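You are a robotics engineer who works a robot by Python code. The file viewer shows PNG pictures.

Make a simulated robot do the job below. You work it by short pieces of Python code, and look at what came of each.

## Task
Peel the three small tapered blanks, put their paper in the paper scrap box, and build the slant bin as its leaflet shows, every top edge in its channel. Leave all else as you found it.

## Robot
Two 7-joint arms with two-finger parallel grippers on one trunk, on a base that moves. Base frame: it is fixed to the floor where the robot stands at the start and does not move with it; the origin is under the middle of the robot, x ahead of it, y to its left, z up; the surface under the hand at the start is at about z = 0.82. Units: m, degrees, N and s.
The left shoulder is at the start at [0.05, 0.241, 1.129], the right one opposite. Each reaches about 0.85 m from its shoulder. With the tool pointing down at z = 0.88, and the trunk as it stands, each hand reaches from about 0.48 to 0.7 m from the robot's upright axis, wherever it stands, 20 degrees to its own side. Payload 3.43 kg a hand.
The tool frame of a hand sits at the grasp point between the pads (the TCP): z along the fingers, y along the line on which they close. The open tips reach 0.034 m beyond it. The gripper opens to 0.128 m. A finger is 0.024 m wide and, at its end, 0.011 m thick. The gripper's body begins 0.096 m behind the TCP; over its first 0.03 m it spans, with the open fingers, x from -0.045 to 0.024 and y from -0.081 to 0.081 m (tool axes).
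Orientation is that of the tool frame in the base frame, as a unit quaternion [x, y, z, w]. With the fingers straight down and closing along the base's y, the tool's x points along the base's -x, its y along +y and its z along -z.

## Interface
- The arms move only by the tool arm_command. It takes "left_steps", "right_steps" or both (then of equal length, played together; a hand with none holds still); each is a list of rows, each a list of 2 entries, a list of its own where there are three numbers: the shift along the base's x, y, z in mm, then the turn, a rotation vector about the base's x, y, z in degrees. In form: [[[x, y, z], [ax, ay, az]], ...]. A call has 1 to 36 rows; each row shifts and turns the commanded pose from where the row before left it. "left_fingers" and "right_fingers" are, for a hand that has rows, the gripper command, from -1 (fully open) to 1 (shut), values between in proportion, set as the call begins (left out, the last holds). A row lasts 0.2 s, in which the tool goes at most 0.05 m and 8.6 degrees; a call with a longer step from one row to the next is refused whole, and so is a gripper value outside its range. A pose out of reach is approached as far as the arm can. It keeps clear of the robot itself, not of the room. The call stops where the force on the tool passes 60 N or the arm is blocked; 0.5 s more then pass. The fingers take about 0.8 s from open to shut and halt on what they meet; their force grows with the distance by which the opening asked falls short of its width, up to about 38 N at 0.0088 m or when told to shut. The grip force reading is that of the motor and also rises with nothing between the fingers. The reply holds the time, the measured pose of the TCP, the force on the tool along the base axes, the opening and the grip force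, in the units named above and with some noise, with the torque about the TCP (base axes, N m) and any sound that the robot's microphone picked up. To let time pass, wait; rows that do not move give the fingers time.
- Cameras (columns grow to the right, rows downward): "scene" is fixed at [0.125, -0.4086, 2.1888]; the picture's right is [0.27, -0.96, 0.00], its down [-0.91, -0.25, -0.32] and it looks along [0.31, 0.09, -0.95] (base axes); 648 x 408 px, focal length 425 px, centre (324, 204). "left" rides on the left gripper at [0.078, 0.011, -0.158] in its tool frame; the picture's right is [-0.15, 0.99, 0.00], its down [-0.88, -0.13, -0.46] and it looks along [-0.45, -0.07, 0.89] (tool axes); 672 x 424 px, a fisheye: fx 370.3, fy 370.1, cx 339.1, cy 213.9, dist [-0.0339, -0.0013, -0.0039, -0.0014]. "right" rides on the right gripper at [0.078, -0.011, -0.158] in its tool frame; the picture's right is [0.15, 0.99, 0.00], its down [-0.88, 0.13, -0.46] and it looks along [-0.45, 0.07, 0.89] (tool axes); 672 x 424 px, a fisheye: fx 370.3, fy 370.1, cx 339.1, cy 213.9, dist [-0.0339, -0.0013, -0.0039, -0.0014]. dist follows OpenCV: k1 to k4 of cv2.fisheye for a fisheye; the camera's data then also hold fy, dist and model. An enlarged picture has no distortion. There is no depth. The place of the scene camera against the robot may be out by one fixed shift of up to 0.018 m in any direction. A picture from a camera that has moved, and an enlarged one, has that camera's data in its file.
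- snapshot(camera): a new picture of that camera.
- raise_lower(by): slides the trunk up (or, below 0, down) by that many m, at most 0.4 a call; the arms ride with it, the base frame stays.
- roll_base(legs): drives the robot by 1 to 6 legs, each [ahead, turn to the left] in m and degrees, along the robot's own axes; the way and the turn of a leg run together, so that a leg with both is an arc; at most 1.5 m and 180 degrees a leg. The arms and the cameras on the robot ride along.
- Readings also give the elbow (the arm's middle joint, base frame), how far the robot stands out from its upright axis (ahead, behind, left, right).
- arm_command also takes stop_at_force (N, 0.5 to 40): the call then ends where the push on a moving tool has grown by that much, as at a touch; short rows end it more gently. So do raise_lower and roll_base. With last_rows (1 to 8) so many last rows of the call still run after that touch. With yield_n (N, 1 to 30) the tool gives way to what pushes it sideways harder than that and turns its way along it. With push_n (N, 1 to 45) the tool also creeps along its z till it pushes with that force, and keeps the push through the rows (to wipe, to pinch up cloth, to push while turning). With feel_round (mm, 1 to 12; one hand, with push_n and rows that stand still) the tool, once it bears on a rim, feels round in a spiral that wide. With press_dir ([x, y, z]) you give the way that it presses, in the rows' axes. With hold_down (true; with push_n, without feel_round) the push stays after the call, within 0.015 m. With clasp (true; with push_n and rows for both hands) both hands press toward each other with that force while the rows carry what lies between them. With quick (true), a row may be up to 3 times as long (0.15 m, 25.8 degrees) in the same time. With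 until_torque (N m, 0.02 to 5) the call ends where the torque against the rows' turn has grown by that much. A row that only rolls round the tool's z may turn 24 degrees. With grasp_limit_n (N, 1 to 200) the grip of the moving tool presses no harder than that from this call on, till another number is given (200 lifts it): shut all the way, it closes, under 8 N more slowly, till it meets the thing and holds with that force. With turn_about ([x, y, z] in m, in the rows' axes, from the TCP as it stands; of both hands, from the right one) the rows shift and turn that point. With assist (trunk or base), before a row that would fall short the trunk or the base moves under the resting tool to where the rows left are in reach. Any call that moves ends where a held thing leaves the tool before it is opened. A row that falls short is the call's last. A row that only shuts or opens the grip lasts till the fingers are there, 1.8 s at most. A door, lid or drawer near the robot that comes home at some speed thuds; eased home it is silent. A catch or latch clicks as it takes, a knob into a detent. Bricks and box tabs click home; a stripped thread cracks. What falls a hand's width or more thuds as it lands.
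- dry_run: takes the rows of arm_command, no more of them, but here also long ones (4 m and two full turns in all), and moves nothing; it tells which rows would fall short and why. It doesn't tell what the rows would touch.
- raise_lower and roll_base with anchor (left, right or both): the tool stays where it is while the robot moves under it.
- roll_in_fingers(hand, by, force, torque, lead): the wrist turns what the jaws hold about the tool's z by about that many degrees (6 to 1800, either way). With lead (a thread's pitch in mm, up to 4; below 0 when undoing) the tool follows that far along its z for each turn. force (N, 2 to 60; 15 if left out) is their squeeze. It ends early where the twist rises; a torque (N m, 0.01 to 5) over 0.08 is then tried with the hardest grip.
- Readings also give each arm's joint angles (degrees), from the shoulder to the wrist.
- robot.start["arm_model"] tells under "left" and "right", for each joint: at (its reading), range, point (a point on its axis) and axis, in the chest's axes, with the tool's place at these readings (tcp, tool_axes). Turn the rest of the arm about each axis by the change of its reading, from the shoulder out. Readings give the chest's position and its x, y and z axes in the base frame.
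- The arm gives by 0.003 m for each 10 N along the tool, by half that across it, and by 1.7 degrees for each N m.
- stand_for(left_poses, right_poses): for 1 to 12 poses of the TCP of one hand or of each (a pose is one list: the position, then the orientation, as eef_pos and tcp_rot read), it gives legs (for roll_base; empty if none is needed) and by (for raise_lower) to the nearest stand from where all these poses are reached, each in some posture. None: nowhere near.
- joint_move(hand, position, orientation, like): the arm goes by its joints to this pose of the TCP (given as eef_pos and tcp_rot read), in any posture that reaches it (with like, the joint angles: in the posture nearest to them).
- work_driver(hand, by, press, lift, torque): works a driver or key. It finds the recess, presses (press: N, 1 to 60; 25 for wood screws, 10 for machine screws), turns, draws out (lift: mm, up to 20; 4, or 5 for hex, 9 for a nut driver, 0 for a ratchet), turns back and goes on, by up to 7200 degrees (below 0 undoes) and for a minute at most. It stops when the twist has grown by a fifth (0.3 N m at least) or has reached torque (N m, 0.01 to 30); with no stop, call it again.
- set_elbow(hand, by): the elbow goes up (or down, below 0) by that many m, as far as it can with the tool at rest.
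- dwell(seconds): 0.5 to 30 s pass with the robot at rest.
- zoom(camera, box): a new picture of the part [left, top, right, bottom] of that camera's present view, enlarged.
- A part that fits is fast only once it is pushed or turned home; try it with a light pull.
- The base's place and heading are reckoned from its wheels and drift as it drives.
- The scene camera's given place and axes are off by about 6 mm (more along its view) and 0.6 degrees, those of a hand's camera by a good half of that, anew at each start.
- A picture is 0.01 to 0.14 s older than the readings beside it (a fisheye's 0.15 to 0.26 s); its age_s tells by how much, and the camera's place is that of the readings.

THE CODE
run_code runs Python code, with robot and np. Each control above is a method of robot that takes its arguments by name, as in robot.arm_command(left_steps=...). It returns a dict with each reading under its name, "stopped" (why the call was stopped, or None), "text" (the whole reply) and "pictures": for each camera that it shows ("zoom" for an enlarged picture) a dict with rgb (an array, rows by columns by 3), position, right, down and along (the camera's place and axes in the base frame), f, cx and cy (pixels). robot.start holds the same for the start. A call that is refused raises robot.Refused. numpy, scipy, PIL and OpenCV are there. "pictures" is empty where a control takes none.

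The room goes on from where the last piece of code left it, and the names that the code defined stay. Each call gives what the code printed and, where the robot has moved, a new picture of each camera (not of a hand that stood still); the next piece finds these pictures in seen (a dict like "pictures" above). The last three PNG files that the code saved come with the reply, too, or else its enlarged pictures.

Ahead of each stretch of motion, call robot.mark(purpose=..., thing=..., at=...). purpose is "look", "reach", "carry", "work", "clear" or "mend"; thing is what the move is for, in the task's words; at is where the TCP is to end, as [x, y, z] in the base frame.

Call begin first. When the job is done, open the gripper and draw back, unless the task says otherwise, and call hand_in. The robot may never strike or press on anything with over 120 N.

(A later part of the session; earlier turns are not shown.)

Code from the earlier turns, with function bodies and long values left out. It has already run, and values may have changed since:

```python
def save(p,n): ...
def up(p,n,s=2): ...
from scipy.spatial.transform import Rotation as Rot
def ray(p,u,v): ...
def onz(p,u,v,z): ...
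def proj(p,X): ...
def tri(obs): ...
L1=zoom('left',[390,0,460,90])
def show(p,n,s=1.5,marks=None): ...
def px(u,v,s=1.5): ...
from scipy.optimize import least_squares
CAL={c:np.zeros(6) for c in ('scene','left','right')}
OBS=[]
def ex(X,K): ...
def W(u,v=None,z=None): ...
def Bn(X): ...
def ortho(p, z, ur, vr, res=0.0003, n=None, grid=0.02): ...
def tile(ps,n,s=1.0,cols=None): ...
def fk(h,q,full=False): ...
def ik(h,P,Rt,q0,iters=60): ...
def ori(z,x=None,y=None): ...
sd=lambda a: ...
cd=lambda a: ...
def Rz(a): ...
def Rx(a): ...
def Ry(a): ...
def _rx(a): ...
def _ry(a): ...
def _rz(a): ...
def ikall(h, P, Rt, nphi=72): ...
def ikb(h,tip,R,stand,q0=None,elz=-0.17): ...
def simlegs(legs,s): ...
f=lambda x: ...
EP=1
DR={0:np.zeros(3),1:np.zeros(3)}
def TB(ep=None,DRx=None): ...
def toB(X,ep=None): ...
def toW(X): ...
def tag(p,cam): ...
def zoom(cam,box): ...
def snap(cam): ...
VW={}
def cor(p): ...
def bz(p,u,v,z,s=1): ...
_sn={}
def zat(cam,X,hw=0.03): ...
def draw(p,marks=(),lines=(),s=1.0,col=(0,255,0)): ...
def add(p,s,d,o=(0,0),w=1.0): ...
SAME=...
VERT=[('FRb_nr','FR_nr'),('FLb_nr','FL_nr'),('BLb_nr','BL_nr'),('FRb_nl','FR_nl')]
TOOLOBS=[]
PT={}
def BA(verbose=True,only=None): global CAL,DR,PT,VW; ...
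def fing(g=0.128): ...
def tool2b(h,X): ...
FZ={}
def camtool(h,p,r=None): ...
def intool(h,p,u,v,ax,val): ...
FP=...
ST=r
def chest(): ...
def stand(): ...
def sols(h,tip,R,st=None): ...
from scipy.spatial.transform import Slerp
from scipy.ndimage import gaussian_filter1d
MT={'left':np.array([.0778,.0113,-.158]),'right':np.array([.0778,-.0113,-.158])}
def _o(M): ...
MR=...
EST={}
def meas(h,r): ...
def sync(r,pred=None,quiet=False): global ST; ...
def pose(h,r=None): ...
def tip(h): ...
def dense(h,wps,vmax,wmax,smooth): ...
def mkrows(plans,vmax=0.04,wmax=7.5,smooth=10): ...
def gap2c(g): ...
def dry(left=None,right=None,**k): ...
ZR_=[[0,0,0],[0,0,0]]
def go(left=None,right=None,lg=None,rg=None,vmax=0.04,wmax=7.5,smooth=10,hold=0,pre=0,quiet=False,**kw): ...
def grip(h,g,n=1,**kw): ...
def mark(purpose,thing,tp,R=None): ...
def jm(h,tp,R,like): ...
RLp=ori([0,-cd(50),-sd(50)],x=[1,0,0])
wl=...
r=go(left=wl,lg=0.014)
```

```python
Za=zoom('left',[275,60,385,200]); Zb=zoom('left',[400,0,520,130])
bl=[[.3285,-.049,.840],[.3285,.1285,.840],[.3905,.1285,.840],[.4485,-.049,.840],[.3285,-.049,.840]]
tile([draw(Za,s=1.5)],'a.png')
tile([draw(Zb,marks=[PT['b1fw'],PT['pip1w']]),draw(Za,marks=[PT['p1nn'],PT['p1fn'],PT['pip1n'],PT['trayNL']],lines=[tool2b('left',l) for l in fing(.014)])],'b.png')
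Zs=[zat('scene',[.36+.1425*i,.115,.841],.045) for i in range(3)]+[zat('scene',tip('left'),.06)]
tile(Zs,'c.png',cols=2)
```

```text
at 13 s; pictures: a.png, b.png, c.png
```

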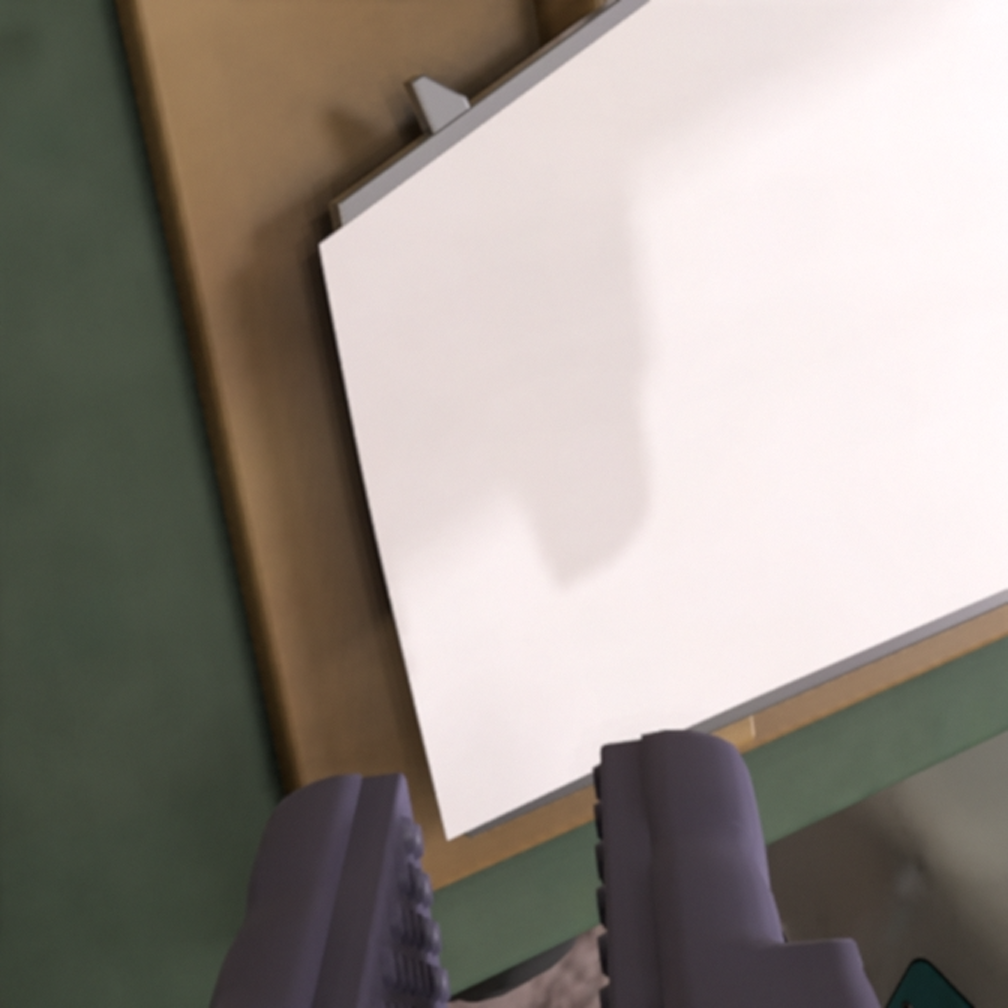

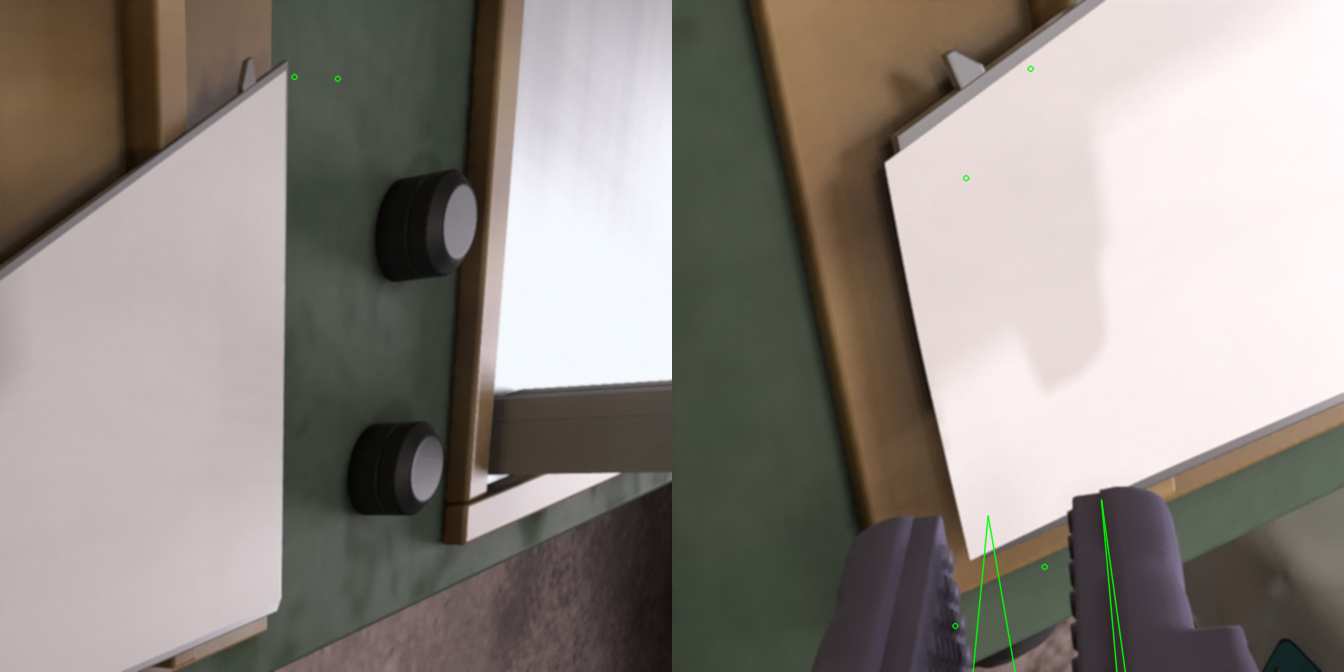

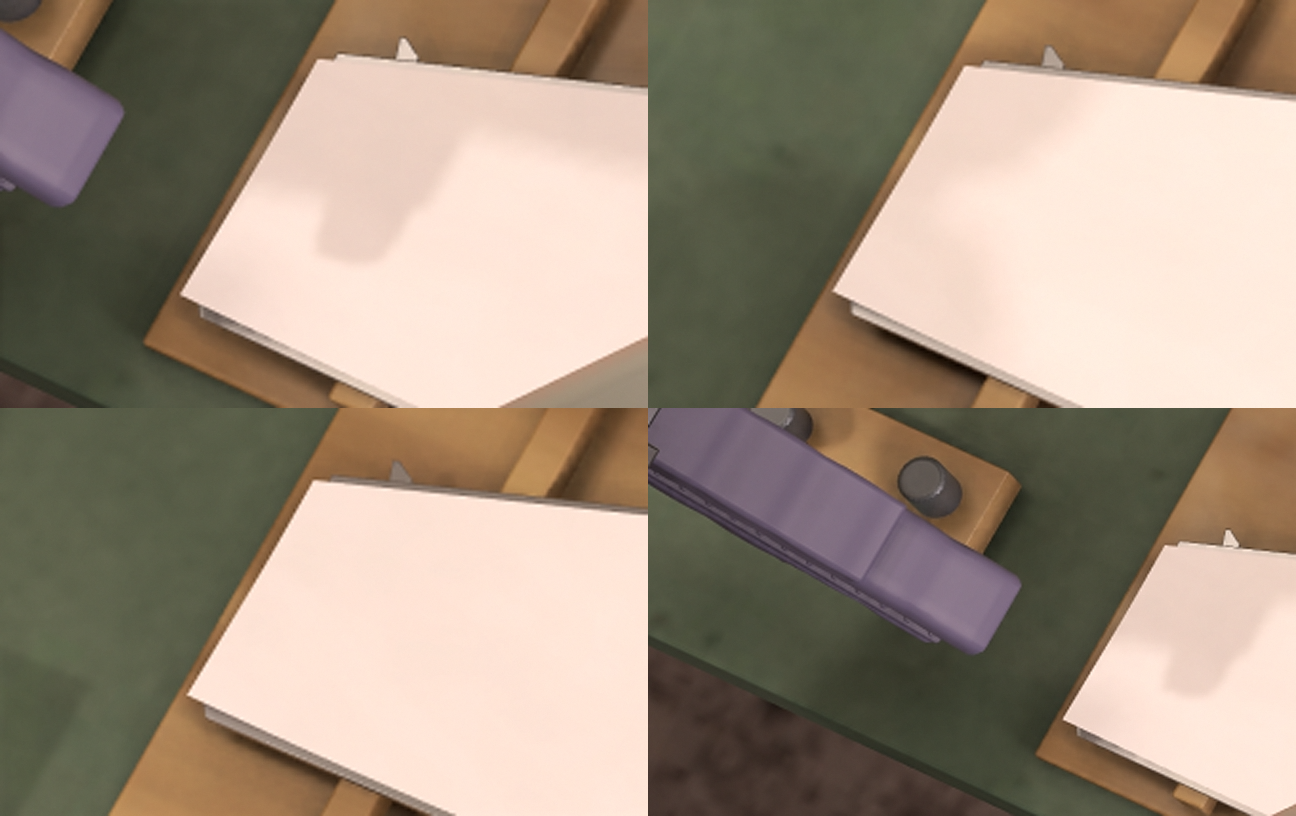

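```python
for nm,p in (('move',r['pictures'].get('left')),('seen',seen['left']),('zoom',Za)):
    if p is not None:
        a,b=camtool('left',p,r);print(nm,p['position'],a*1000,b.T.ravel())
def fkw(h,r):
    P,R=fk(h,r[h+'_joint angles']);Rc=np.array(r['chest axes']).T;return Rc@P+r['chest position'],Rc@R
for h in ('left','right'):
    P,R=fkw(h,r);print(h,P,r[h+'_eef_pos'],Rot.from_matrix(R@Rot.from_quat(r[h+'_tcp_rot']).as_matrix().T).as_rotvec(degrees=True))
print(r['text']);print(meas('left',r)[2])
tile([np.zeros((8,8,3),np.uint8)],'a.png')
```

```text
seen [0.4591 0.1928 1.0328] [  77.7572   10.9937 -157.9363] [-0.1445  0.9894 -0.0012 -0.8804 -0.1292 -0.4561 -0.4515 -0.065   0.8899]
zoom [0.4591 0.1928 1.0328] [  77.7572   10.9937 -157.9363] [-0.1445  0.9894 -0.0012 -0.8804 -0.1292 -0.4561 -0.4515 -0.065   0.8899]
left [0.3657 0.1144 0.9038] [0.3671, 0.1135, 0.9049] [0.0207 0.2049 0.079 ]
right [ 0.3397 -0.5716  1.0435] [0.3398, -0.571, 1.0446] [0.0943 0.0016 0.0375]
clock: 13.5
left_eef_pos: [0.3671, 0.1135, 0.9049]
left_tcp_rot: [0.936, -0.078, -0.028, 0.342]
left_contact_force: [0.5, 0.8, -0.2]
left_wrist_torque: [0.0, 0.01, 0.02]
left_finger_gap: 0.014
left_gripper_force: 0.1
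left_joint angles: [92.2, 99.4, -99.8, 119.3, -54.2, 74.1, 9.2]
left_elbow: [0.1192, 0.3805, 1.1206]
right_eef_pos: [0.3398, -0.571, 1.0446]
right_tcp_rot: [0.058, 0.998, -0.001, 0.0]
right_contact_force: [0.6, 0.3, -0.9]
right_wrist_torque: [0.0, 0.01, -0.03]
right_finger_gap: 0.128
right_gripper_force: 0.0
right_joint angles: [-8.7, 114.7, 25.0, 115.2, -61.5, 92.5, -146.7]
right_elbow: [0.0665, -0.692, 1.2584]
left joints allow a turn about the tool's z of: [180.0, -160.0]
trunk travel left (down, up): [-0.3, 0.101]
robot x, y, heading: [0.0371, -0.168, -6.2]
stands out: [0.404, 0.28, 0.608, 0.592]
chest position: [0.0349, -0.1642, 1.124]
chest axes: [[0.9936, -0.113, 0.0], [0.113, 0.9936, 0.0], [0.0, 0.0, 1.0]]
[ 0.     -0.      0.0002]
at 13 s; pictures: a.png
```

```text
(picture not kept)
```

```python
def fuse(p,P,R):
    h=p['cam'];p['position']=P+R@MT[h];p['right'],p['down'],p['along']=(R@MR[h]).T
R7={'left_eef_pos':[0.4654,-0.2582,1.074],'left_tcp_rot':[0.056,0.998,0.0,-0.001],'right_eef_pos':[0.3397,-0.5709,1.0446],'right_tcp_rot':[0.058,0.998,-0.001,0.0],'pictures':{h:FZ[h,1] for h in ('left','right')}}
FU={(h,0):meas(h,robot.start)[:2] for h in ('left','right')};FU.update({(h,7.1):meas(h,R7)[:2] for h in ('left','right')})
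for o in OBS:
    if o[1]['cam']!='scene': fuse(o[1],*FU[o[1]['view']])
def tag(p,cam):
    p['cam']=cam;p['ep']=0 if cam=='scene' else EP;p['view']=(cam,0 if cam=='scene' else ST['clock'])
    if cam!='scene': fuse(p,*EST[cam])
    return p
for p in (Za,Zb): tag(p,'left')
_sn.clear()
def toolobs(p,u,v,Xt):
    h=p['cam'];TOOLOBS.append((h,MR[h].T@(np.array(Xt)-MT[h]),(lambda d:d/np.linalg.norm(d))(np.array([(u-p['cx'])/p['f'],(v-p['cy'])/p['f'],1]))))
TOOLOBS.clear()
for (h,s),l in FP.items():
    for a,x in zip(l,(.0118,-.0118)): toolobs(FZ[h,s],*px(*a,.75),[x,s*.0651,.0338])
toolobs(Za,*px(403,773),[.0118,-.0081,.0338]);toolobs(Za,*px(602,744),[.0118,.0081,.0338])
add(Za,1.5,dict(p1nn=(448,840),p1fn=(319,246),pip1n=(420,78),b1fn=(339,204)))
add(Zb,1,dict(b1fw=(287,62),pip1w=(252,58),cap2=(460,222),cap1=(427,468),frNL=(466,543)))
add(Zs[0],1,dict(p1nn=(180,294),p1fn=(318,60),pip1n=(405,38),b1fn=(338,55),trayNL=(144,343)))
add(Zs[1],1,dict(p2nn=(832,291),p2fn=(966,67)),(648,0));add(Zs[2],1,dict(p3nn=(187,694),p3fn=(314,480)),(0,408))
L1['ep']=0;L1['view']=('left',0);fuse(L1,*FU['left',0]);add(L1,1.5,dict(b1fn=(544,822),p1nn=(653,251),p1fn=(574,799)))
Zc=zoom('left',[500,40,600,115]);tile([Zc],'a.png')
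import inspect
_BA_src=None
def BA(verbose=True,only=None):
    global CAL,PT,DR,VW
    names=sorted({o[0] for o in OBS}); names=[n for n in names if len({o[1]['view'] for o in OBS if o[0]==n})>1]
    obs=[o for o in OBS if o[0] in names]
    X0=np.array([PT[n] if n in PT else tri([(cor(p),u,v) for k,p,u,v in obs if k==n])[0] for n in names])
    cams=['scene','left','right'];views=sorted({o[1]['view'] for o in obs});eps=sorted(DR)
    sig=np.array([[.012,.012,.015,.008,.008,.008],[.003,.003,.004,.005,.005,.005],[.003,.003,.004,.005,.005,.005]])
    vs=np.array([.0007]*3+[.0015]*3)
    ii=np.array([names.index(o[0]) for o in obs]);ci=np.array([cams.index(o[1]['cam']) for o in obs]);vi=np.array([views.index(o[1]['view']) for o in obs]);ei=np.array([eps.index(o[1]['ep']) for o in obs]);ww=np.array([o[1]['w'] for o in obs])
    O=[];RR=[];DD=[]
    for k,p,u,v in obs:
        R=_o(np.stack([p['right'],p['down'],p['along']],1))
        o,d=ray(p,u,v);O.append(o);RR.append(R);DD.append(R.T@d)
    O,RR,DD=map(np.array,(O,RR,DD));nv=len(views);ne=len(eps)
    S_=np.array([[names.index(a),names.index(b)] for a,b in SAME if a in names and b in names]);V_=np.array([[names.index(a),names.index(b)] for a,b in VERT if a in names and b in names])
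    tc=np.array([cams.index(t[0]) for t in TOOLOBS]);tX=np.array([t[1] for t in TOOLOBS]);tD=np.array([t[2] for t in TOOLOBS])
    def un(x): return x[:18].reshape(3,6),x[18:18+6*nv].reshape(nv,6),x[18+6*nv:18+6*nv+3*ne].reshape(ne,3),x[18+6*nv+3*ne:].reshape(-1,3)
    def tres(K):
        w=tX-K[tc,:3];d=Rot.from_rotvec(K[tc,3:]).apply(tD);return w-d*np.sum(w*d,1)[:,None]
    def res(x,raw=False):
        K,Vv,Dd,X=un(x);k=K[ci]+Vv[vi]
        o=O+np.einsum('nij,nj->ni',RR,k[:,:3]); d=np.einsum('nij,nj->ni',RR,Rot.from_rotvec(k[:,3:]).apply(DD))
        T=[TB(e,dict(zip(eps,Dd))) for e in eps];Rb=np.array([t[0] for t in T])[ei];tb=np.array([t[1] for t in T])[ei]
        o=np.einsum('nij,nj->ni',Rb,o)+tb;d=np.einsum('nij,nj->ni',Rb,d)
        w=X[ii]-o; e=w-d*np.sum(w*d,1)[:,None]
        if raw: return e
        e=e*ww[:,None]/0.00025;e=e/(1+(e**2).sum(1,keepdims=True)/9)**.25
        return np.concatenate([e.ravel(),(K/sig).ravel(),(Vv/vs).ravel(),Dd[0]/1e-5,(Dd[1:]/.03).ravel(),(X[S_[:,0],2]-X[S_[:,1],2])/.0002,((X[V_[:,0],:2]-X[V_[:,1],:2])/.0002).ravel(),(tres(K)/.0005).ravel()])
    x0=np.r_[np.concatenate([CAL[c] for c in cams]),np.concatenate([VW.get(v,np.zeros(6)) for v in views]),np.concatenate([DR[e] for e in eps]),X0.ravel()]
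    s=least_squares(res,x0,x_scale=1e-3,max_nfev=25)
    K,Vv,Dd,X=un(s.x);CAL=dict(zip(cams,K));VW=dict(zip(views,Vv));DR=dict(zip(eps,Dd));PT=dict(zip(names,X))
    e=np.linalg.norm(res(s.x,True),axis=1)*1000
    if verbose:
        for c in cams: print(c,(CAL[c][:3]*1000).round(1),np.degrees(CAL[c][3:]).round(2))
        print('drift',{k:[round(float(a),2) for a in (d[0]*1000,d[1]*1000,np.degrees(d[2]))] for k,d in DR.items() if k}, 'rms',np.sqrt((e**2).mean()).round(2),'tool',(np.linalg.norm(tres(K),axis=1)*1000).round(1))
        for v in views[-12:]: print(v,(VW[v][:3]*1000).round(1),np.degrees(VW[v][3:]).round(2))
        for j,n in enumerate(names):
            if only is None or n in only or e[ii==j].max()>1.5: print(n,(PT[n]*1000).round(1),e[ii==j].round(1))
KEY=['FL_nl','FL_fr','FR_nr','FR_fl','BL_nr','BR_nl','FRb_nr','p1nn','p1fn','b1fn','b1fw','pip1n','p2nn','p3nn','trayNL','w1TL','w1TR','cap1']
BA(only=KEY)
```

```text
scene [-6.3  0.6 -2.6] [-0.5   0.48 -0.  ]
left [ 3.6 -0.4  6.8] [ 0.1   0.07 -0.02]
right [1.  0.6 3.9] [-0.22  0.2   0.08]
drift {1: [1.42, 8.19, 0.28]} rms 0.41 tool [0.2 0.2 0.2 0.4 0.2 0.2 0.2 0.3 0.2 0.2]
('left', 0) [-0.4  0.3  0.2] [ 0.02 -0.   -0.06]
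('left', 7.1) [-0.4 -0.  -0.1] [-0.    0.02  0.01]
('left', 13.5) [-0.3  0.1  0.1] [-0.03 -0.09  0.03]
('right', 0) [ 0.5 -0.1 -0.4] [-0.01 -0.01  0.01]
('right', 7.1) [0.1 0.2 0.2] [-0.02  0.06  0.  ]
('scene', 0) [-0.  0. -0.] [-0.02  0.02 -0.  ]
BL_nr [ 530.1 -198.4  954.2] [0.3 0.2 0.3]
BR_nl [ 530.  -426.9  954.2] [0.3 0.1 0.2]
FL_fr [ 361.7 -198.7  894.2] [0.2 0.1 0.1]
FL_nl [ 340.  -176.9  894.2] [0.1 0.1 0.2]
FR_fl [ 361.9 -427.   894.3] [0.2 0.2 0.1 0.2]
FR_nr [ 340.  -448.8  894.2] [0.1 0.1 0.3 0.1]
FRb_nr [ 339.8 -448.7  824.2] [0.2 0.2]
b1fn [392.7 132.  834.1] [0.1 0.1 0. ]
b1fw [450.1 -46.5 834. ] [0.7 0.6 0.7 0.2]
cap1 [ 352.4 -115.1  835.6] [0.5 0.5 0.4 1.2 0.2]
frNL [ 322.2 -159.5  827.2] [0.4 1.8 0.7 0.4 0.1 0.1 0.1 0. ]
p1fn [389.9 135.2 834.5] [0.2 0.  0.2 0.1 0.1 0.1]
p1nn [332.2 135.1 837.4] [0.3 0.3 0.2 0.1 0.1 0.1]
p2nn [475.1 134.9 837.8] [0.2 0.3 0.1 0.1]
p3nn [618.2 134.8 838. ] [0.  0.2 0. ]
pip1n [401.8 120.7 834.2] [0.3 1.  0.3 0.1 0.1]
trayNL [321.4 142.7 821.7] [0.3 0.5 0.7 0.1]
w1TL [592.  -88.5 835. ] [0.4 0.5 0.6]
w1TR [ 591.8 -327.2  835. ] [0.6 0.5]
at 13 s; pictures: a.png
```

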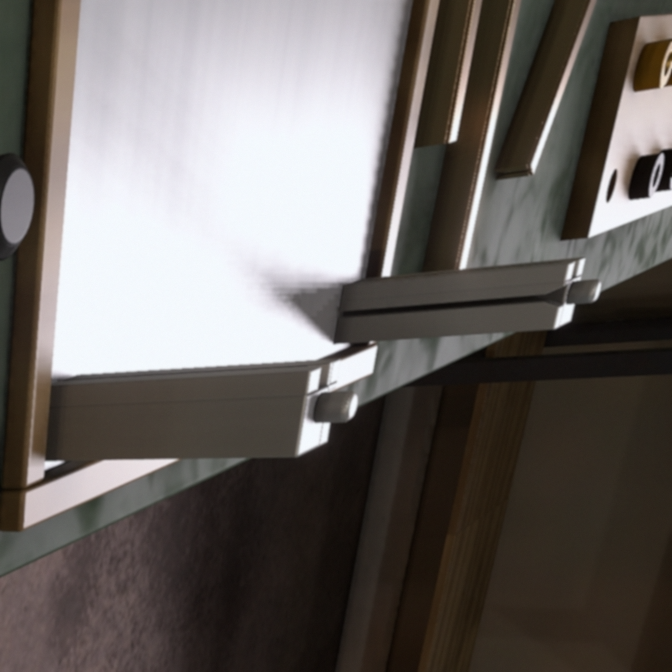

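```python
add(Zc,1,dict(FL_nl=(297,457),FL_fl=(309,368),FR_nl=(556,329),FR_fl=(565,262),FRb_nl=(335,342),frNL=(23,530)),w=.6)
BA(only=['FL_nl','FRb_nr','p1nn','b1fn'])
def simj(h,q1,n=11):
    q0=np.array(ST[h+'_joint angles']);c,Rc=chest()
    for s in np.linspace(0,1,n):
        P,R,pts,_=fk(h,q0+(np.array(q1[:7])-q0)*s,True);R=Rc@R;print(((Rc@P+c+.034*R[:,2])*1000).round(),R[:,2].round(2),R[:,0].round(2),((Rc@pts[3]+c)*1000).round())
Rm=ori([0,sd(30),-cd(30)],x=[0,1,0]);tm=[.42,-.13,1.03]
s=sols('right',tm,Rm);print(np.c_[s[:,:7].round(0),s[:,9].round(2),s[:,10].round(0)])
simj('right',s[np.argmin(np.abs(s[:,9]-0.02))])
```

```text
scene [-6.6  1.1 -2.6] [-0.48  0.49 -0.01]
left [ 3.4 -0.3  6.7] [ 0.12  0.13 -0.02]
right [0.8 0.5 4.1] [-0.25  0.23  0.09]
drift {1: [1.41, 8.36, 0.29]} rms 0.44 tool [0.2 0.2 0.2 0.4 0.1 0.1 0.2 0.2 0.2 0.2]
('left', 0) [-0.5  0.4  0. ] [ 0.01 -0.01 -0.07]
('left', 7.1) [-0.3 -0.1  0. ] [-0.01 -0.01  0.02]
('left', 13.5) [-0.3  0.2  0.1] [-0.02 -0.03  0.03]
('right', 0) [ 0.5 -0.1 -0.4] [-0.01 -0.01  0.  ]
('right', 7.1) [0.  0.2 0.3] [-0.01  0.06  0.01]
('scene', 0) [-0.  0. -0.] [-0.02  0.02 -0.  ]
FL_nl [ 340.  -176.6  894. ] [0.1 0.2 0.2 0.4]
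FRb_nr [ 339.9 -448.5  823.9] [0.3 0.2]
b1fn [392.7 132.  834.4] [0.1 0.1 0. ]
frNL [ 322.3 -159.6  827.8] [0.4 2.1 0.7 0.3 0.1 0.1 0.1 0.1 0.2]
p1nn [332.1 135.1 837.8] [0.3 0.3 0.2 0.1 0.1 0.1]
[[  71.     20.    -39.    117.    -88.    107.      2.     -0.08    8.  ]
 [  78.     27.    -47.    117.    -83.     98.      2.     -0.05   17.  ]
 [  85.     32.    -56.    117.    -79.     90.      0.     -0.01   25.  ]
 [  94.     36.    -66.    117.    -73.     81.     -2.      0.03   27.  ]
 [ 104.     38.    -78.    117.    -68.     73.     -5.      0.07   27.  ]
 [ 115.     39.    -90.    117.    -61.     65.     -9.      0.11   27.  ]
 [ 126.     38.   -102.    117.    -54.     58.    -14.      0.15   27.  ]
 [ 136.     36.   -114.    117.    -45.     51.    -21.      0.18   27.  ]
 [ 145.     32.   -124.    117.    -34.     46.    -30.      0.22   23.  ]
 [ 152.     26.   -133.    117.    -21.     42.    -41.      0.24   14.  ]
 [ 158.     20.   -141.    117.     -6.     40.    -54.      0.27    6.  ]]
[ 428. -503. 1009.] [-0. -0. -1.] [-1.   -0.05  0.  ] [ 175. -665. 1257.]
[ 430. -508. 1000.] [ 0.05  0.13 -0.99] [-0.96  0.27 -0.02] [ 154. -683. 1219.]
[ 436. -496.  989.] [ 0.1   0.25 -0.96] [-0.86  0.51  0.05] [ 147. -694. 1177.]
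[ 447. -470.  980.] [ 0.13  0.38 -0.92] [-0.72  0.67  0.17] [ 155. -697. 1136.]
[ 460. -430.  977.] [ 0.14  0.49 -0.86] [-0.59  0.74  0.32] [ 177. -694. 1100.]
[ 471. -381.  982.] [ 0.12  0.57 -0.81] [-0.47  0.75  0.46] [ 209. -683. 1074.]
[ 476. -325.  994.] [ 0.09  0.63 -0.77] [-0.36  0.74  0.56] [ 250. -665. 1060.]
[ 473. -268. 1008.] [ 0.04  0.65 -0.76] [-0.26  0.74  0.62] [ 293. -641. 1062.]
[ 460. -213. 1022.] [ 0.    0.64 -0.77] [-0.17  0.76  0.63] [ 334. -612. 1079.]
[ 441. -166. 1030.] [-0.02  0.58 -0.81] [-0.08  0.81  0.58] [ 368. -579. 1109.]
[ 420. -130. 1030.] [-0.    0.5  -0.87] [0.   0.87 0.5 ] [ 392. -542. 1150.]
at 13 s; pictures: none, as the robot has not moved
```

```python
RRh=ori([0,sd(42),-cd(42)],x=[0,1,0])
mark('reach','first tapered blank',[.3785,.042,.8312],RRh)
Rm=ori([0,sd(36),-cd(36)],x=[0,1,0]);tm=[.41,-.11,1.04]
s=sols('right',tm,Rm);r=jm('right',tm,Rm,s[np.argmin(np.abs(s[:,9]-0.03)),:7])
if not r['stopped']: r=go(right=[([.3785,.010,.91],RRh),([.3785,.036,.860],RRh)],rg=0.108)
Ya=zoom('right',[200,20,480,260]);Yb=zat('right',[.36,.135,.835],.05)
tile([draw(Ya,marks=[PT['p1nn'],PT['p1fn'],PT['trayNL']],lines=[tool2b('right',l) for l in fing(.110)]),draw(Yb,marks=[PT['p1nn'],PT['p1fn'],PT['trayNL'],PT['b1fn']])],'a.png')
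```

```text
right tip [ 409.8 -109.9 1040.1]  err [-0.2  0.1  0. ] [ 0.11 -0.01 -0.  ] F [-0.2 -0.4  0.2] T [ 0.01 -0.01  0.01] gap 0.128 0.1 q [90, 37, -65, 121, -76, 76, 0]
t 17.3 stopped None chest z 1.1343 []
right tip [378.9  35.5 858.6]  err [ 0.5 -0.5 -1.4] [ 0.   -0.06  0.12] F [ 0.8 -0.7  0.3] T [0.02 0.01 0.04] gap 0.1078 0.0 q [70, 16, -86, 115, -116, 55, 12]
t 19.3 stopped None chest z 1.1343 ["right joints allow a turn about the tool's z of: [190.0, -270.0]"]
at 19 s; pictures: scene, right, a.png
```

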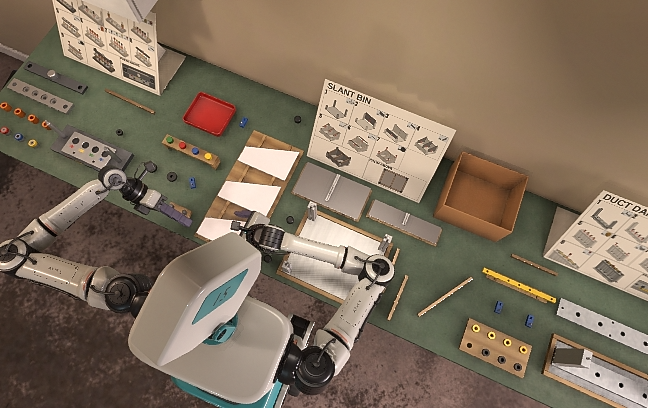

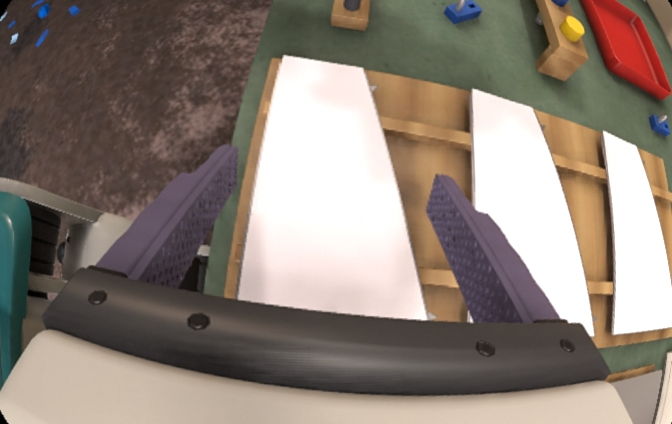

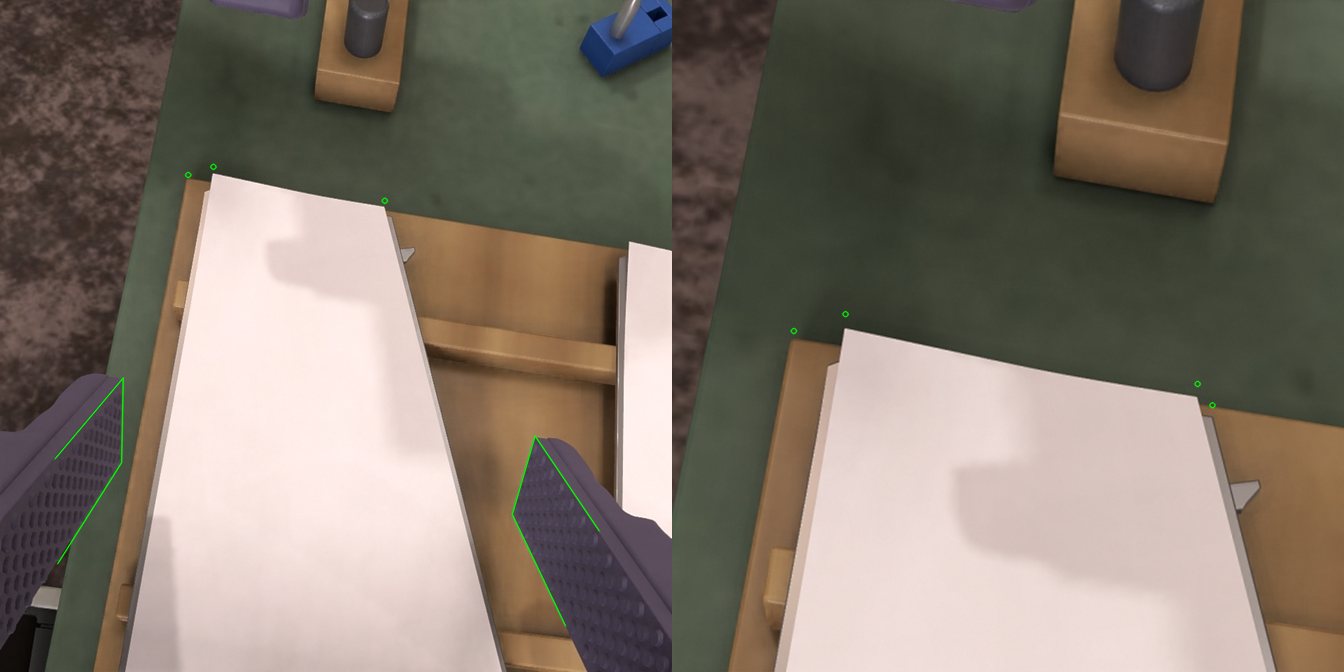

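```python
add(Yb,1,dict(p1nn=(845,328),p1fn=(1197,397),b1fn=(1212,418),trayNL=(791,340),pip1n=(1259,485)),(672,0))
Yc=zat('right',[.48,.125,.835],.04);Yd=zat('right',[.62,.125,.835],.04)
add(Ya,1,dict(p2nn=(630,241)))
tile([draw(Yc,marks=[PT['p2nn']]),draw(Yd,marks=[PT['p3nn']])],'a.png',s=.75)
BA(only=KEY)
```

```text
scene [-6.9  0.8 -1.9] [-0.5   0.5  -0.03]
left [ 3.4 -0.4  7. ] [ 0.12  0.14 -0.03]
right [0.8 0.4 4.2] [-0.22  0.24  0.07]
drift {1: [1.38, 8.73, 0.29]} rms 0.43 tool [0.2 0.2 0.2 0.5 0.2 0.1 0.  0.3 0.2 0.2]
('left', 0) [-0.6  0.3  0.1] [ 0.03 -0.02 -0.07]
('left', 7.1) [-0.6 -0.1  0.1] [-0.01 -0.02  0.01]
('left', 13.5) [-0.2 -0.   0.2] [-0.02 -0.03  0.04]
('right', 0) [ 0.6 -0.1 -0.2] [-0.02 -0.02  0.  ]
('right', 7.1) [-0.2  0.2  0.4] [-0.02  0.05  0.01]
('right', 19.3) [-0.  -0.8 -0.2] [ 0.05  0.01 -0.01]
('scene', 0) [-0.  0. -0.] [-0.02  0.02 -0.  ]
BL_nr [ 530.1 -198.2  953.8] [0.3 0.2 0.3]
BR_nl [ 530.1 -426.7  953.8] [0.3 0.1 0.2]
FL_fr [ 361.7 -198.6  893.8] [0.1 0.1 0.1]
FL_nl [ 340.  -176.7  893.8] [0.1 0.2 0.2 0.4]
FR_fl [ 362.  -426.8  893.8] [0.1 0.2 0.1 0.2 1.2]
FR_nr [ 340.1 -448.6  893.8] [0.1 0.1 0.3 0.1]
FRb_nr [ 340.  -448.5  823.8] [0.3 0.2]
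b1fn [392.6 131.8 833.8] [0.  0.1 0.  0.1]
b1fw [450.1 -46.7 834.2] [0.7 0.7 0.5 0.2]
cap1 [ 352.4 -115.3  836. ] [0.6 0.7 0.4 1.1 0.3]
frNL [ 322.3 -159.8  827.5] [0.4 2.  0.7 0.3 0.1 0.1 0.1 0.1 0.2]
p1fn [389.7 135.1 834.3] [0.2 0.2 0.2 0.1 0.1 0.1 0.1]
p1nn [332.  134.9 837.2] [0.3 0.4 0.3 0.  0.1 0.1 0.1]
p2nn [474.8 134.8 837.7] [0.3 0.3 0.2 0.1 0.1]
p3nn [617.8 134.6 838.2] [0.  0.2 0. ]
pip1n [401.6 120.6 834.1] [0.3 0.9 0.3 0.1 0.1 0.1]
trayNL [321.1 142.4 822. ] [0.3 0.5 0.7 0.1 0.3]
w1TL [591.9 -88.4 834.7] [0.4 0.5 0.5]
w1TR [ 591.8 -327.   834.7] [0.7 0.6]
at 19 s; pictures: a.png
```

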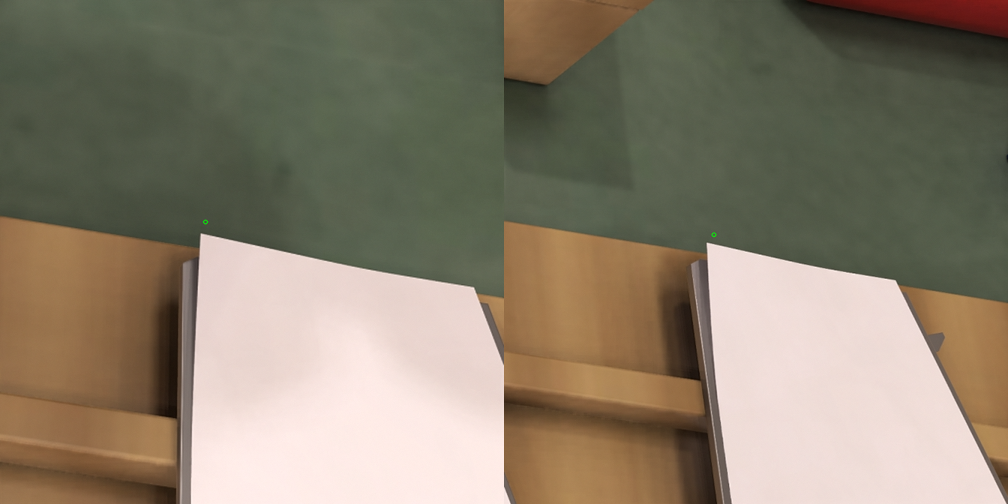

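```python
r=go(right=[([.3782,.042,.832],RRh)],vmax=.02,smooth=6)
mark('work','first tapered blank',[.3782,.042,.832],RRh)
r=grip('right',0,grasp_limit_n=30)
Ya=zat('right',[.36,.135,.835],.05);Yl=zoom('left',[275,60,385,200])
tile([draw(Ya,marks=[PT['p1nn'],PT['p1fn'],PT['trayNL'],PT['b1fn']]),draw(Yl,marks=[PT['p1nn'],PT['p1fn'],PT['b1fn']],lines=[tool2b('left',l) for l in fing(.0162)])],'a.png')
```

```text
right tip [376.8  43.1 832.7]  err [-1.4  1.1  0.7] [-0.04 -0.09  0.09] F [-0.2 -1.   1.3] T [ 0.04  0.03 -0.01] gap 0.1078 0.1 q [68, 15, -89, 113, -119, 53, 12]
t 20.2 stopped None chest z 1.1319 ["right joints allow a turn about the tool's z of: [190.0, -270.0]"]
right tip [376.7  43.1 832.9]  err [-0.1 -0.   0.2] [ 0.02 -0.01 -0.02] F [-0.1 -0.   0.2] T [ 0.03  0.04 -0.04] gap 0.0968 30.1 q [68, 15, -89, 113, -119, 53, 12]
t 21.2 stopped None chest z 1.1319 ["right joints allow a turn about the tool's z of: [190.0, -270.0]"]
at 21 s; pictures: scene, right, a.png
```

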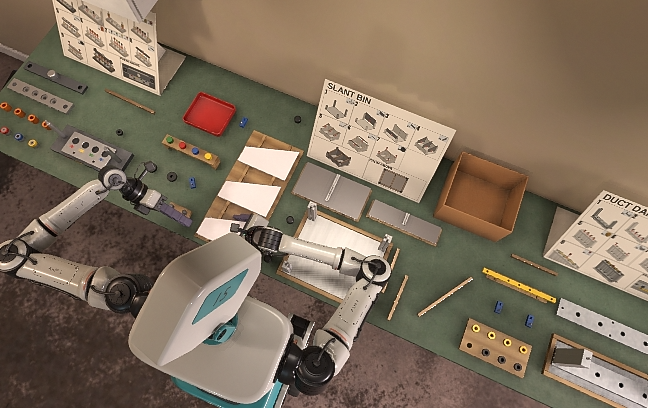

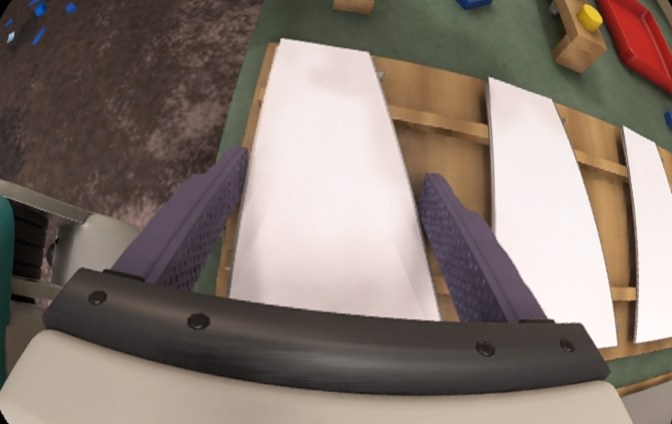

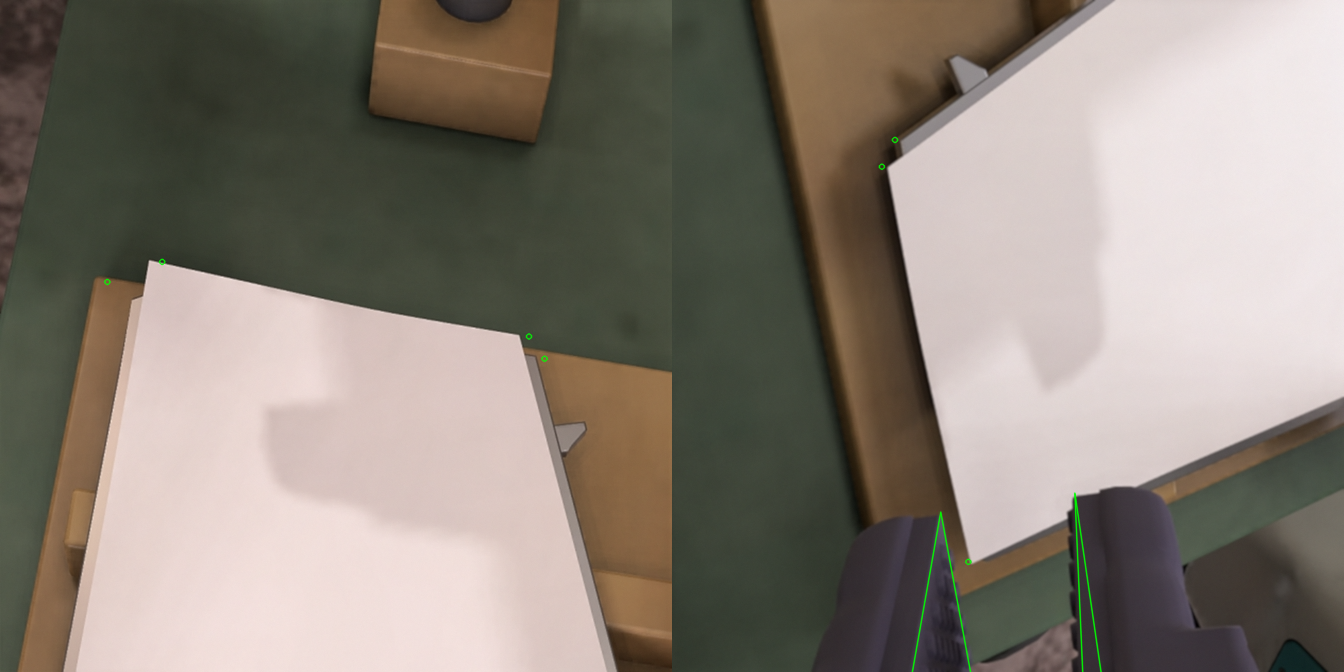

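```python
def sync(r,pred=None,quiet=False,gain=0.25):
    global ST
    ST=r
    for h in ('left','right'):
        P,R,d=meas(h,r);msg=''
        P0,R0=pred[h] if pred and h in pred else EST.get(h,(P,R))
        e=P-P0;a=Rot.from_matrix(R@R0.T).as_rotvec(degrees=True);msg=' err %s %s'%((TB()[0]@e*1000).round(1),(TB()[0]@a).round(2))
        moved=bool(pred and h in pred and pred[h][0] is not EST[h][0])
        g=1 if (pred is None or np.linalg.norm(e)>.004 or np.linalg.norm(a)>1 or (r['stopped'] and moved)) else (gain if moved else 0)
        EST[h]=(P0+g*e,Rot.from_rotvec(max(g,.5 if moved else 0)*a,degrees=True).as_matrix()@R0)
        if not quiet and (pred is None or h in pred or np.linalg.norm(r[h+'_contact_force'])>2.5):
            Pb,Rb=pose(h);f=TB()[0]@np.array(r.get(h+'_mean force',r[h+'_contact_force']))
            print(h,'tip',((Pb+.034*Rb[:,2])*1000).round(1),msg,'F',f.round(1),'T',(TB()[0]@np.array(r[h+'_wrist_torque'])).round(2),'gap',r[h+'_finger_gap'],r[h+'_gripper_force'],'q',np.round(r[h+'_joint angles']).astype(int).tolist())
    ex=[l for l in r['text'].split('\n') if not l.startswith(('left_','right_','clock','trunk travel','robot x','stands out','chest ','left joints','right joints'))]
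    if not quiet: print('t',r['clock'],'stopped',r['stopped'],'chest z',r['chest position'][2],ex)
def shift(h,d): EST[h]=(EST[h][0]+TB()[0].T@np.array(d,float)/1000,EST[h][1]);_sn.clear()
shift('right',[1.6,-.8,-.3]);shift('left',[.2,.4,.2])
yl=RLp[:,1]
def tipfor(edge,g=.014): return np.array(edge)+g/2*yl
mark('reach','paper of the first tapered blank',tipfor([.340,.1328,.832]),RLp)
r=go(left=[(tipfor([.340,.143,.838]),RLp),(tipfor([.340,.1375,.8318]),RLp)],vmax=.015,smooth=6)
def lookpinch(ub,n='a.png',marks=()):
    a=zat('left',[ub+.03,.13,.836],.036);b=zat('right',[ub+.02,.135,.84],.036)
    tile([draw(a,marks=marks),draw(b,marks=marks)],n);return a,b
Ya,Yb=lookpinch(.33,marks=[PT['b1fn'],PT['p1fn'],PT['p1nn'],PT['trayNL']]+[tool2b('left',[x,y,.0338]) for x in (.0118,-.0118) for y in (.0081,-.0081)])
```

```text
left tip [339.6 132.1 836.3]  err [-1.5 -0.1  0.1] [-0.12  0.08 -0.26] F [ 0.7  0.3 -0.1] T [-0.04 -0.03  0.  ] gap 0.014 0.1 q [95, 97, -113, 122, -59, 64, 8]
t 22.5 stopped None chest z 1.1319 []
at 23 s; pictures: scene, left, a.png
```

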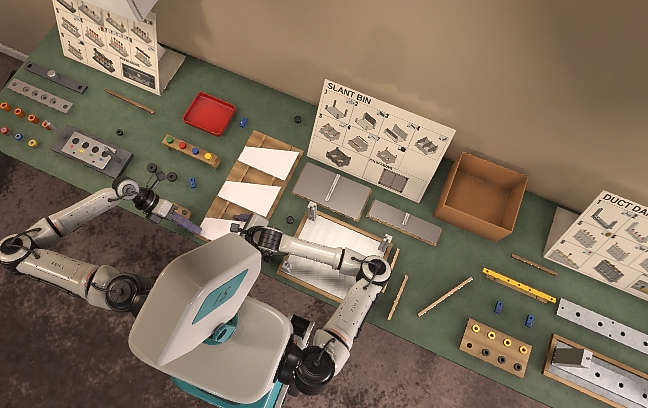

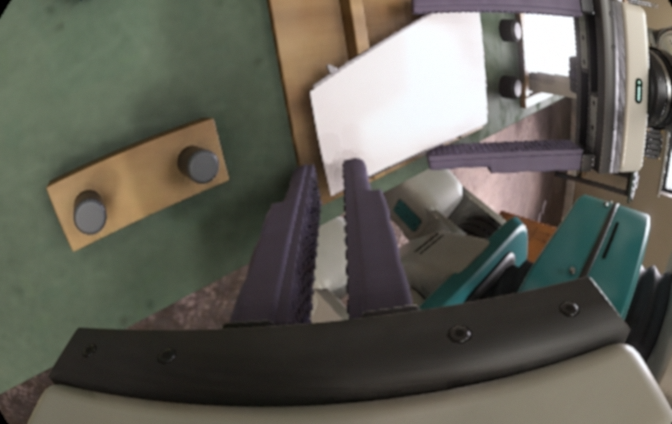

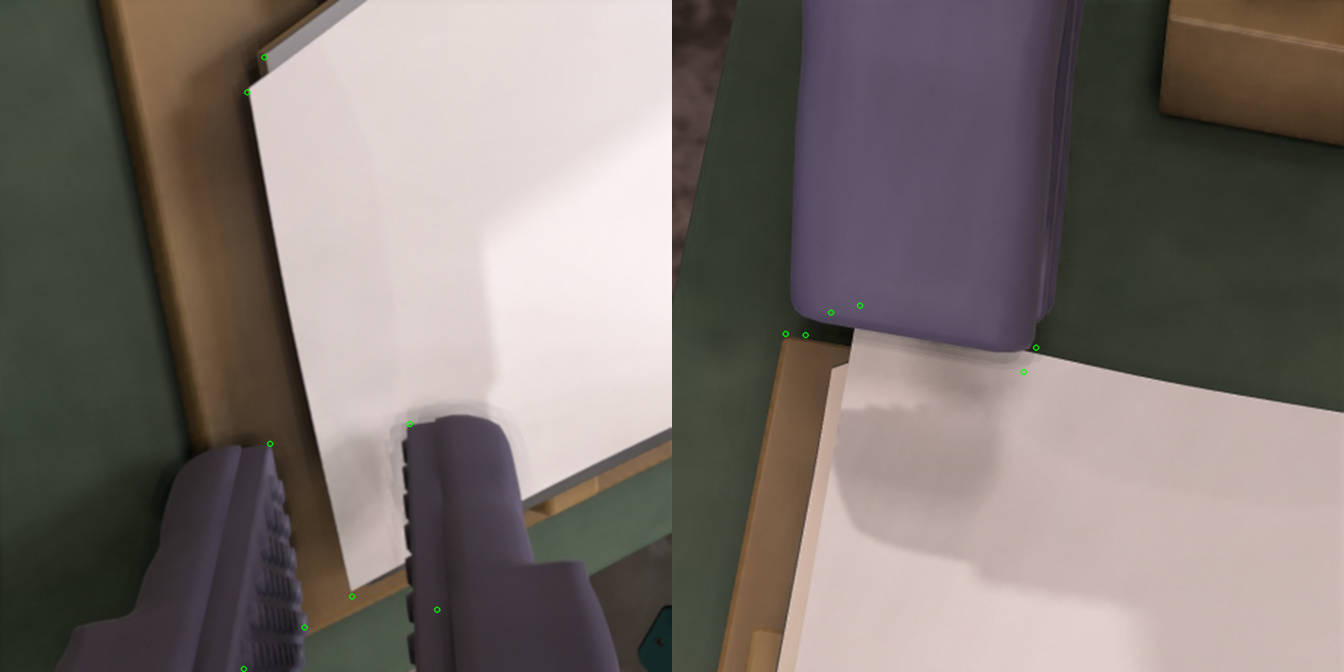

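```python
mk=[PT['b1fn'],PT['p1fn'],PT['p1nn'],PT['trayNL']]
def fbox(h,g): return [tool2b(h,[(x,s*y,.034) for x,y in ((.012,g/2),(.012,g/2+.011),(-.012,g/2+.011),(-.012,g/2),(.012,g/2))]) for s in (1,-1)]
Ys=zat('scene',[.345,.13,.84],.03);Yr=zat('left',tool2b('right',[0,0,.02]),.09);Ys2=zat('scene',tool2b('right',[0,.05,.03]),.03)
tile([draw(Ys,marks=mk,lines=fbox('left',.014)),draw(Ys2,lines=fbox('right',.097))],'a.png')
tile([draw(Yr,lines=fbox('right',.097)),draw(Yb,marks=mk,lines=fbox('left',.014))],'b.png')
```

```text
at 23 s; pictures: a.png, b.png
```

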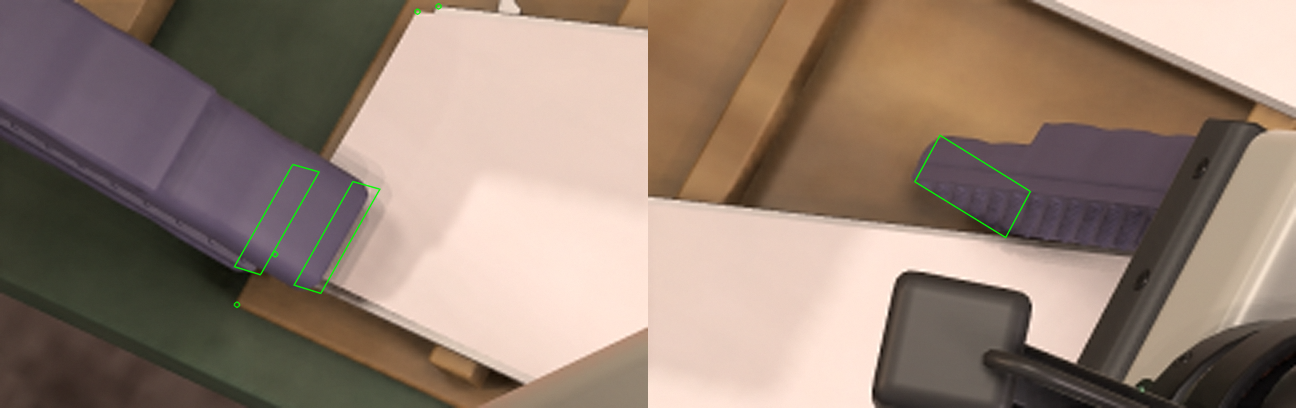

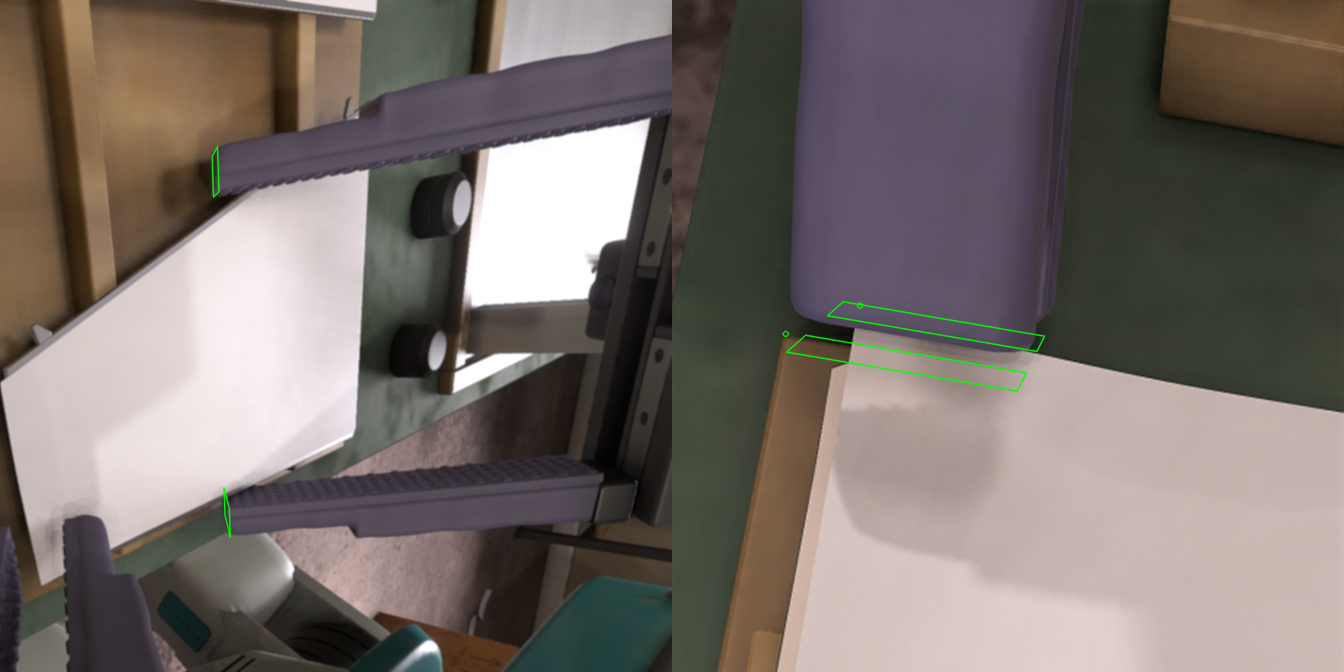

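```python
def dwell(t=.5): r=robot.dwell(seconds=t);sync(r,{h:EST[h] for h in EST});return r
dwell()
Ya=zat('left',[.36,.13,.836],.036);Yb=zat('right',[.35,.135,.84],.036)
tile([draw(Ya,marks=mk),draw(Yb,marks=mk,lines=fbox('left',.014))],'a.png')
```

```text
left tip [339.6 132.1 836.3]  err [-0.4 -1.1  0.2] [ 0.01 -0.04  0.46] F [ 0.1  0.1 -0.5] T [ 0.   -0.01 -0.02] gap 0.014 0.0 q [95, 97, -113, 122, -59, 64, 8]
right tip [378.3  42.3 832.6]  err [-1.6  0.8  0.3] [0.04 0.01 0.12] F [-0.1 -0.5  0.4] T [-0.1  -0.07 -0.03] gap 0.0967 28.8 q [68, 15, -89, 113, -119, 53, 12]
t 23.0 stopped None chest z 1.1319 []
at 23 s; pictures: scene, a.png
```

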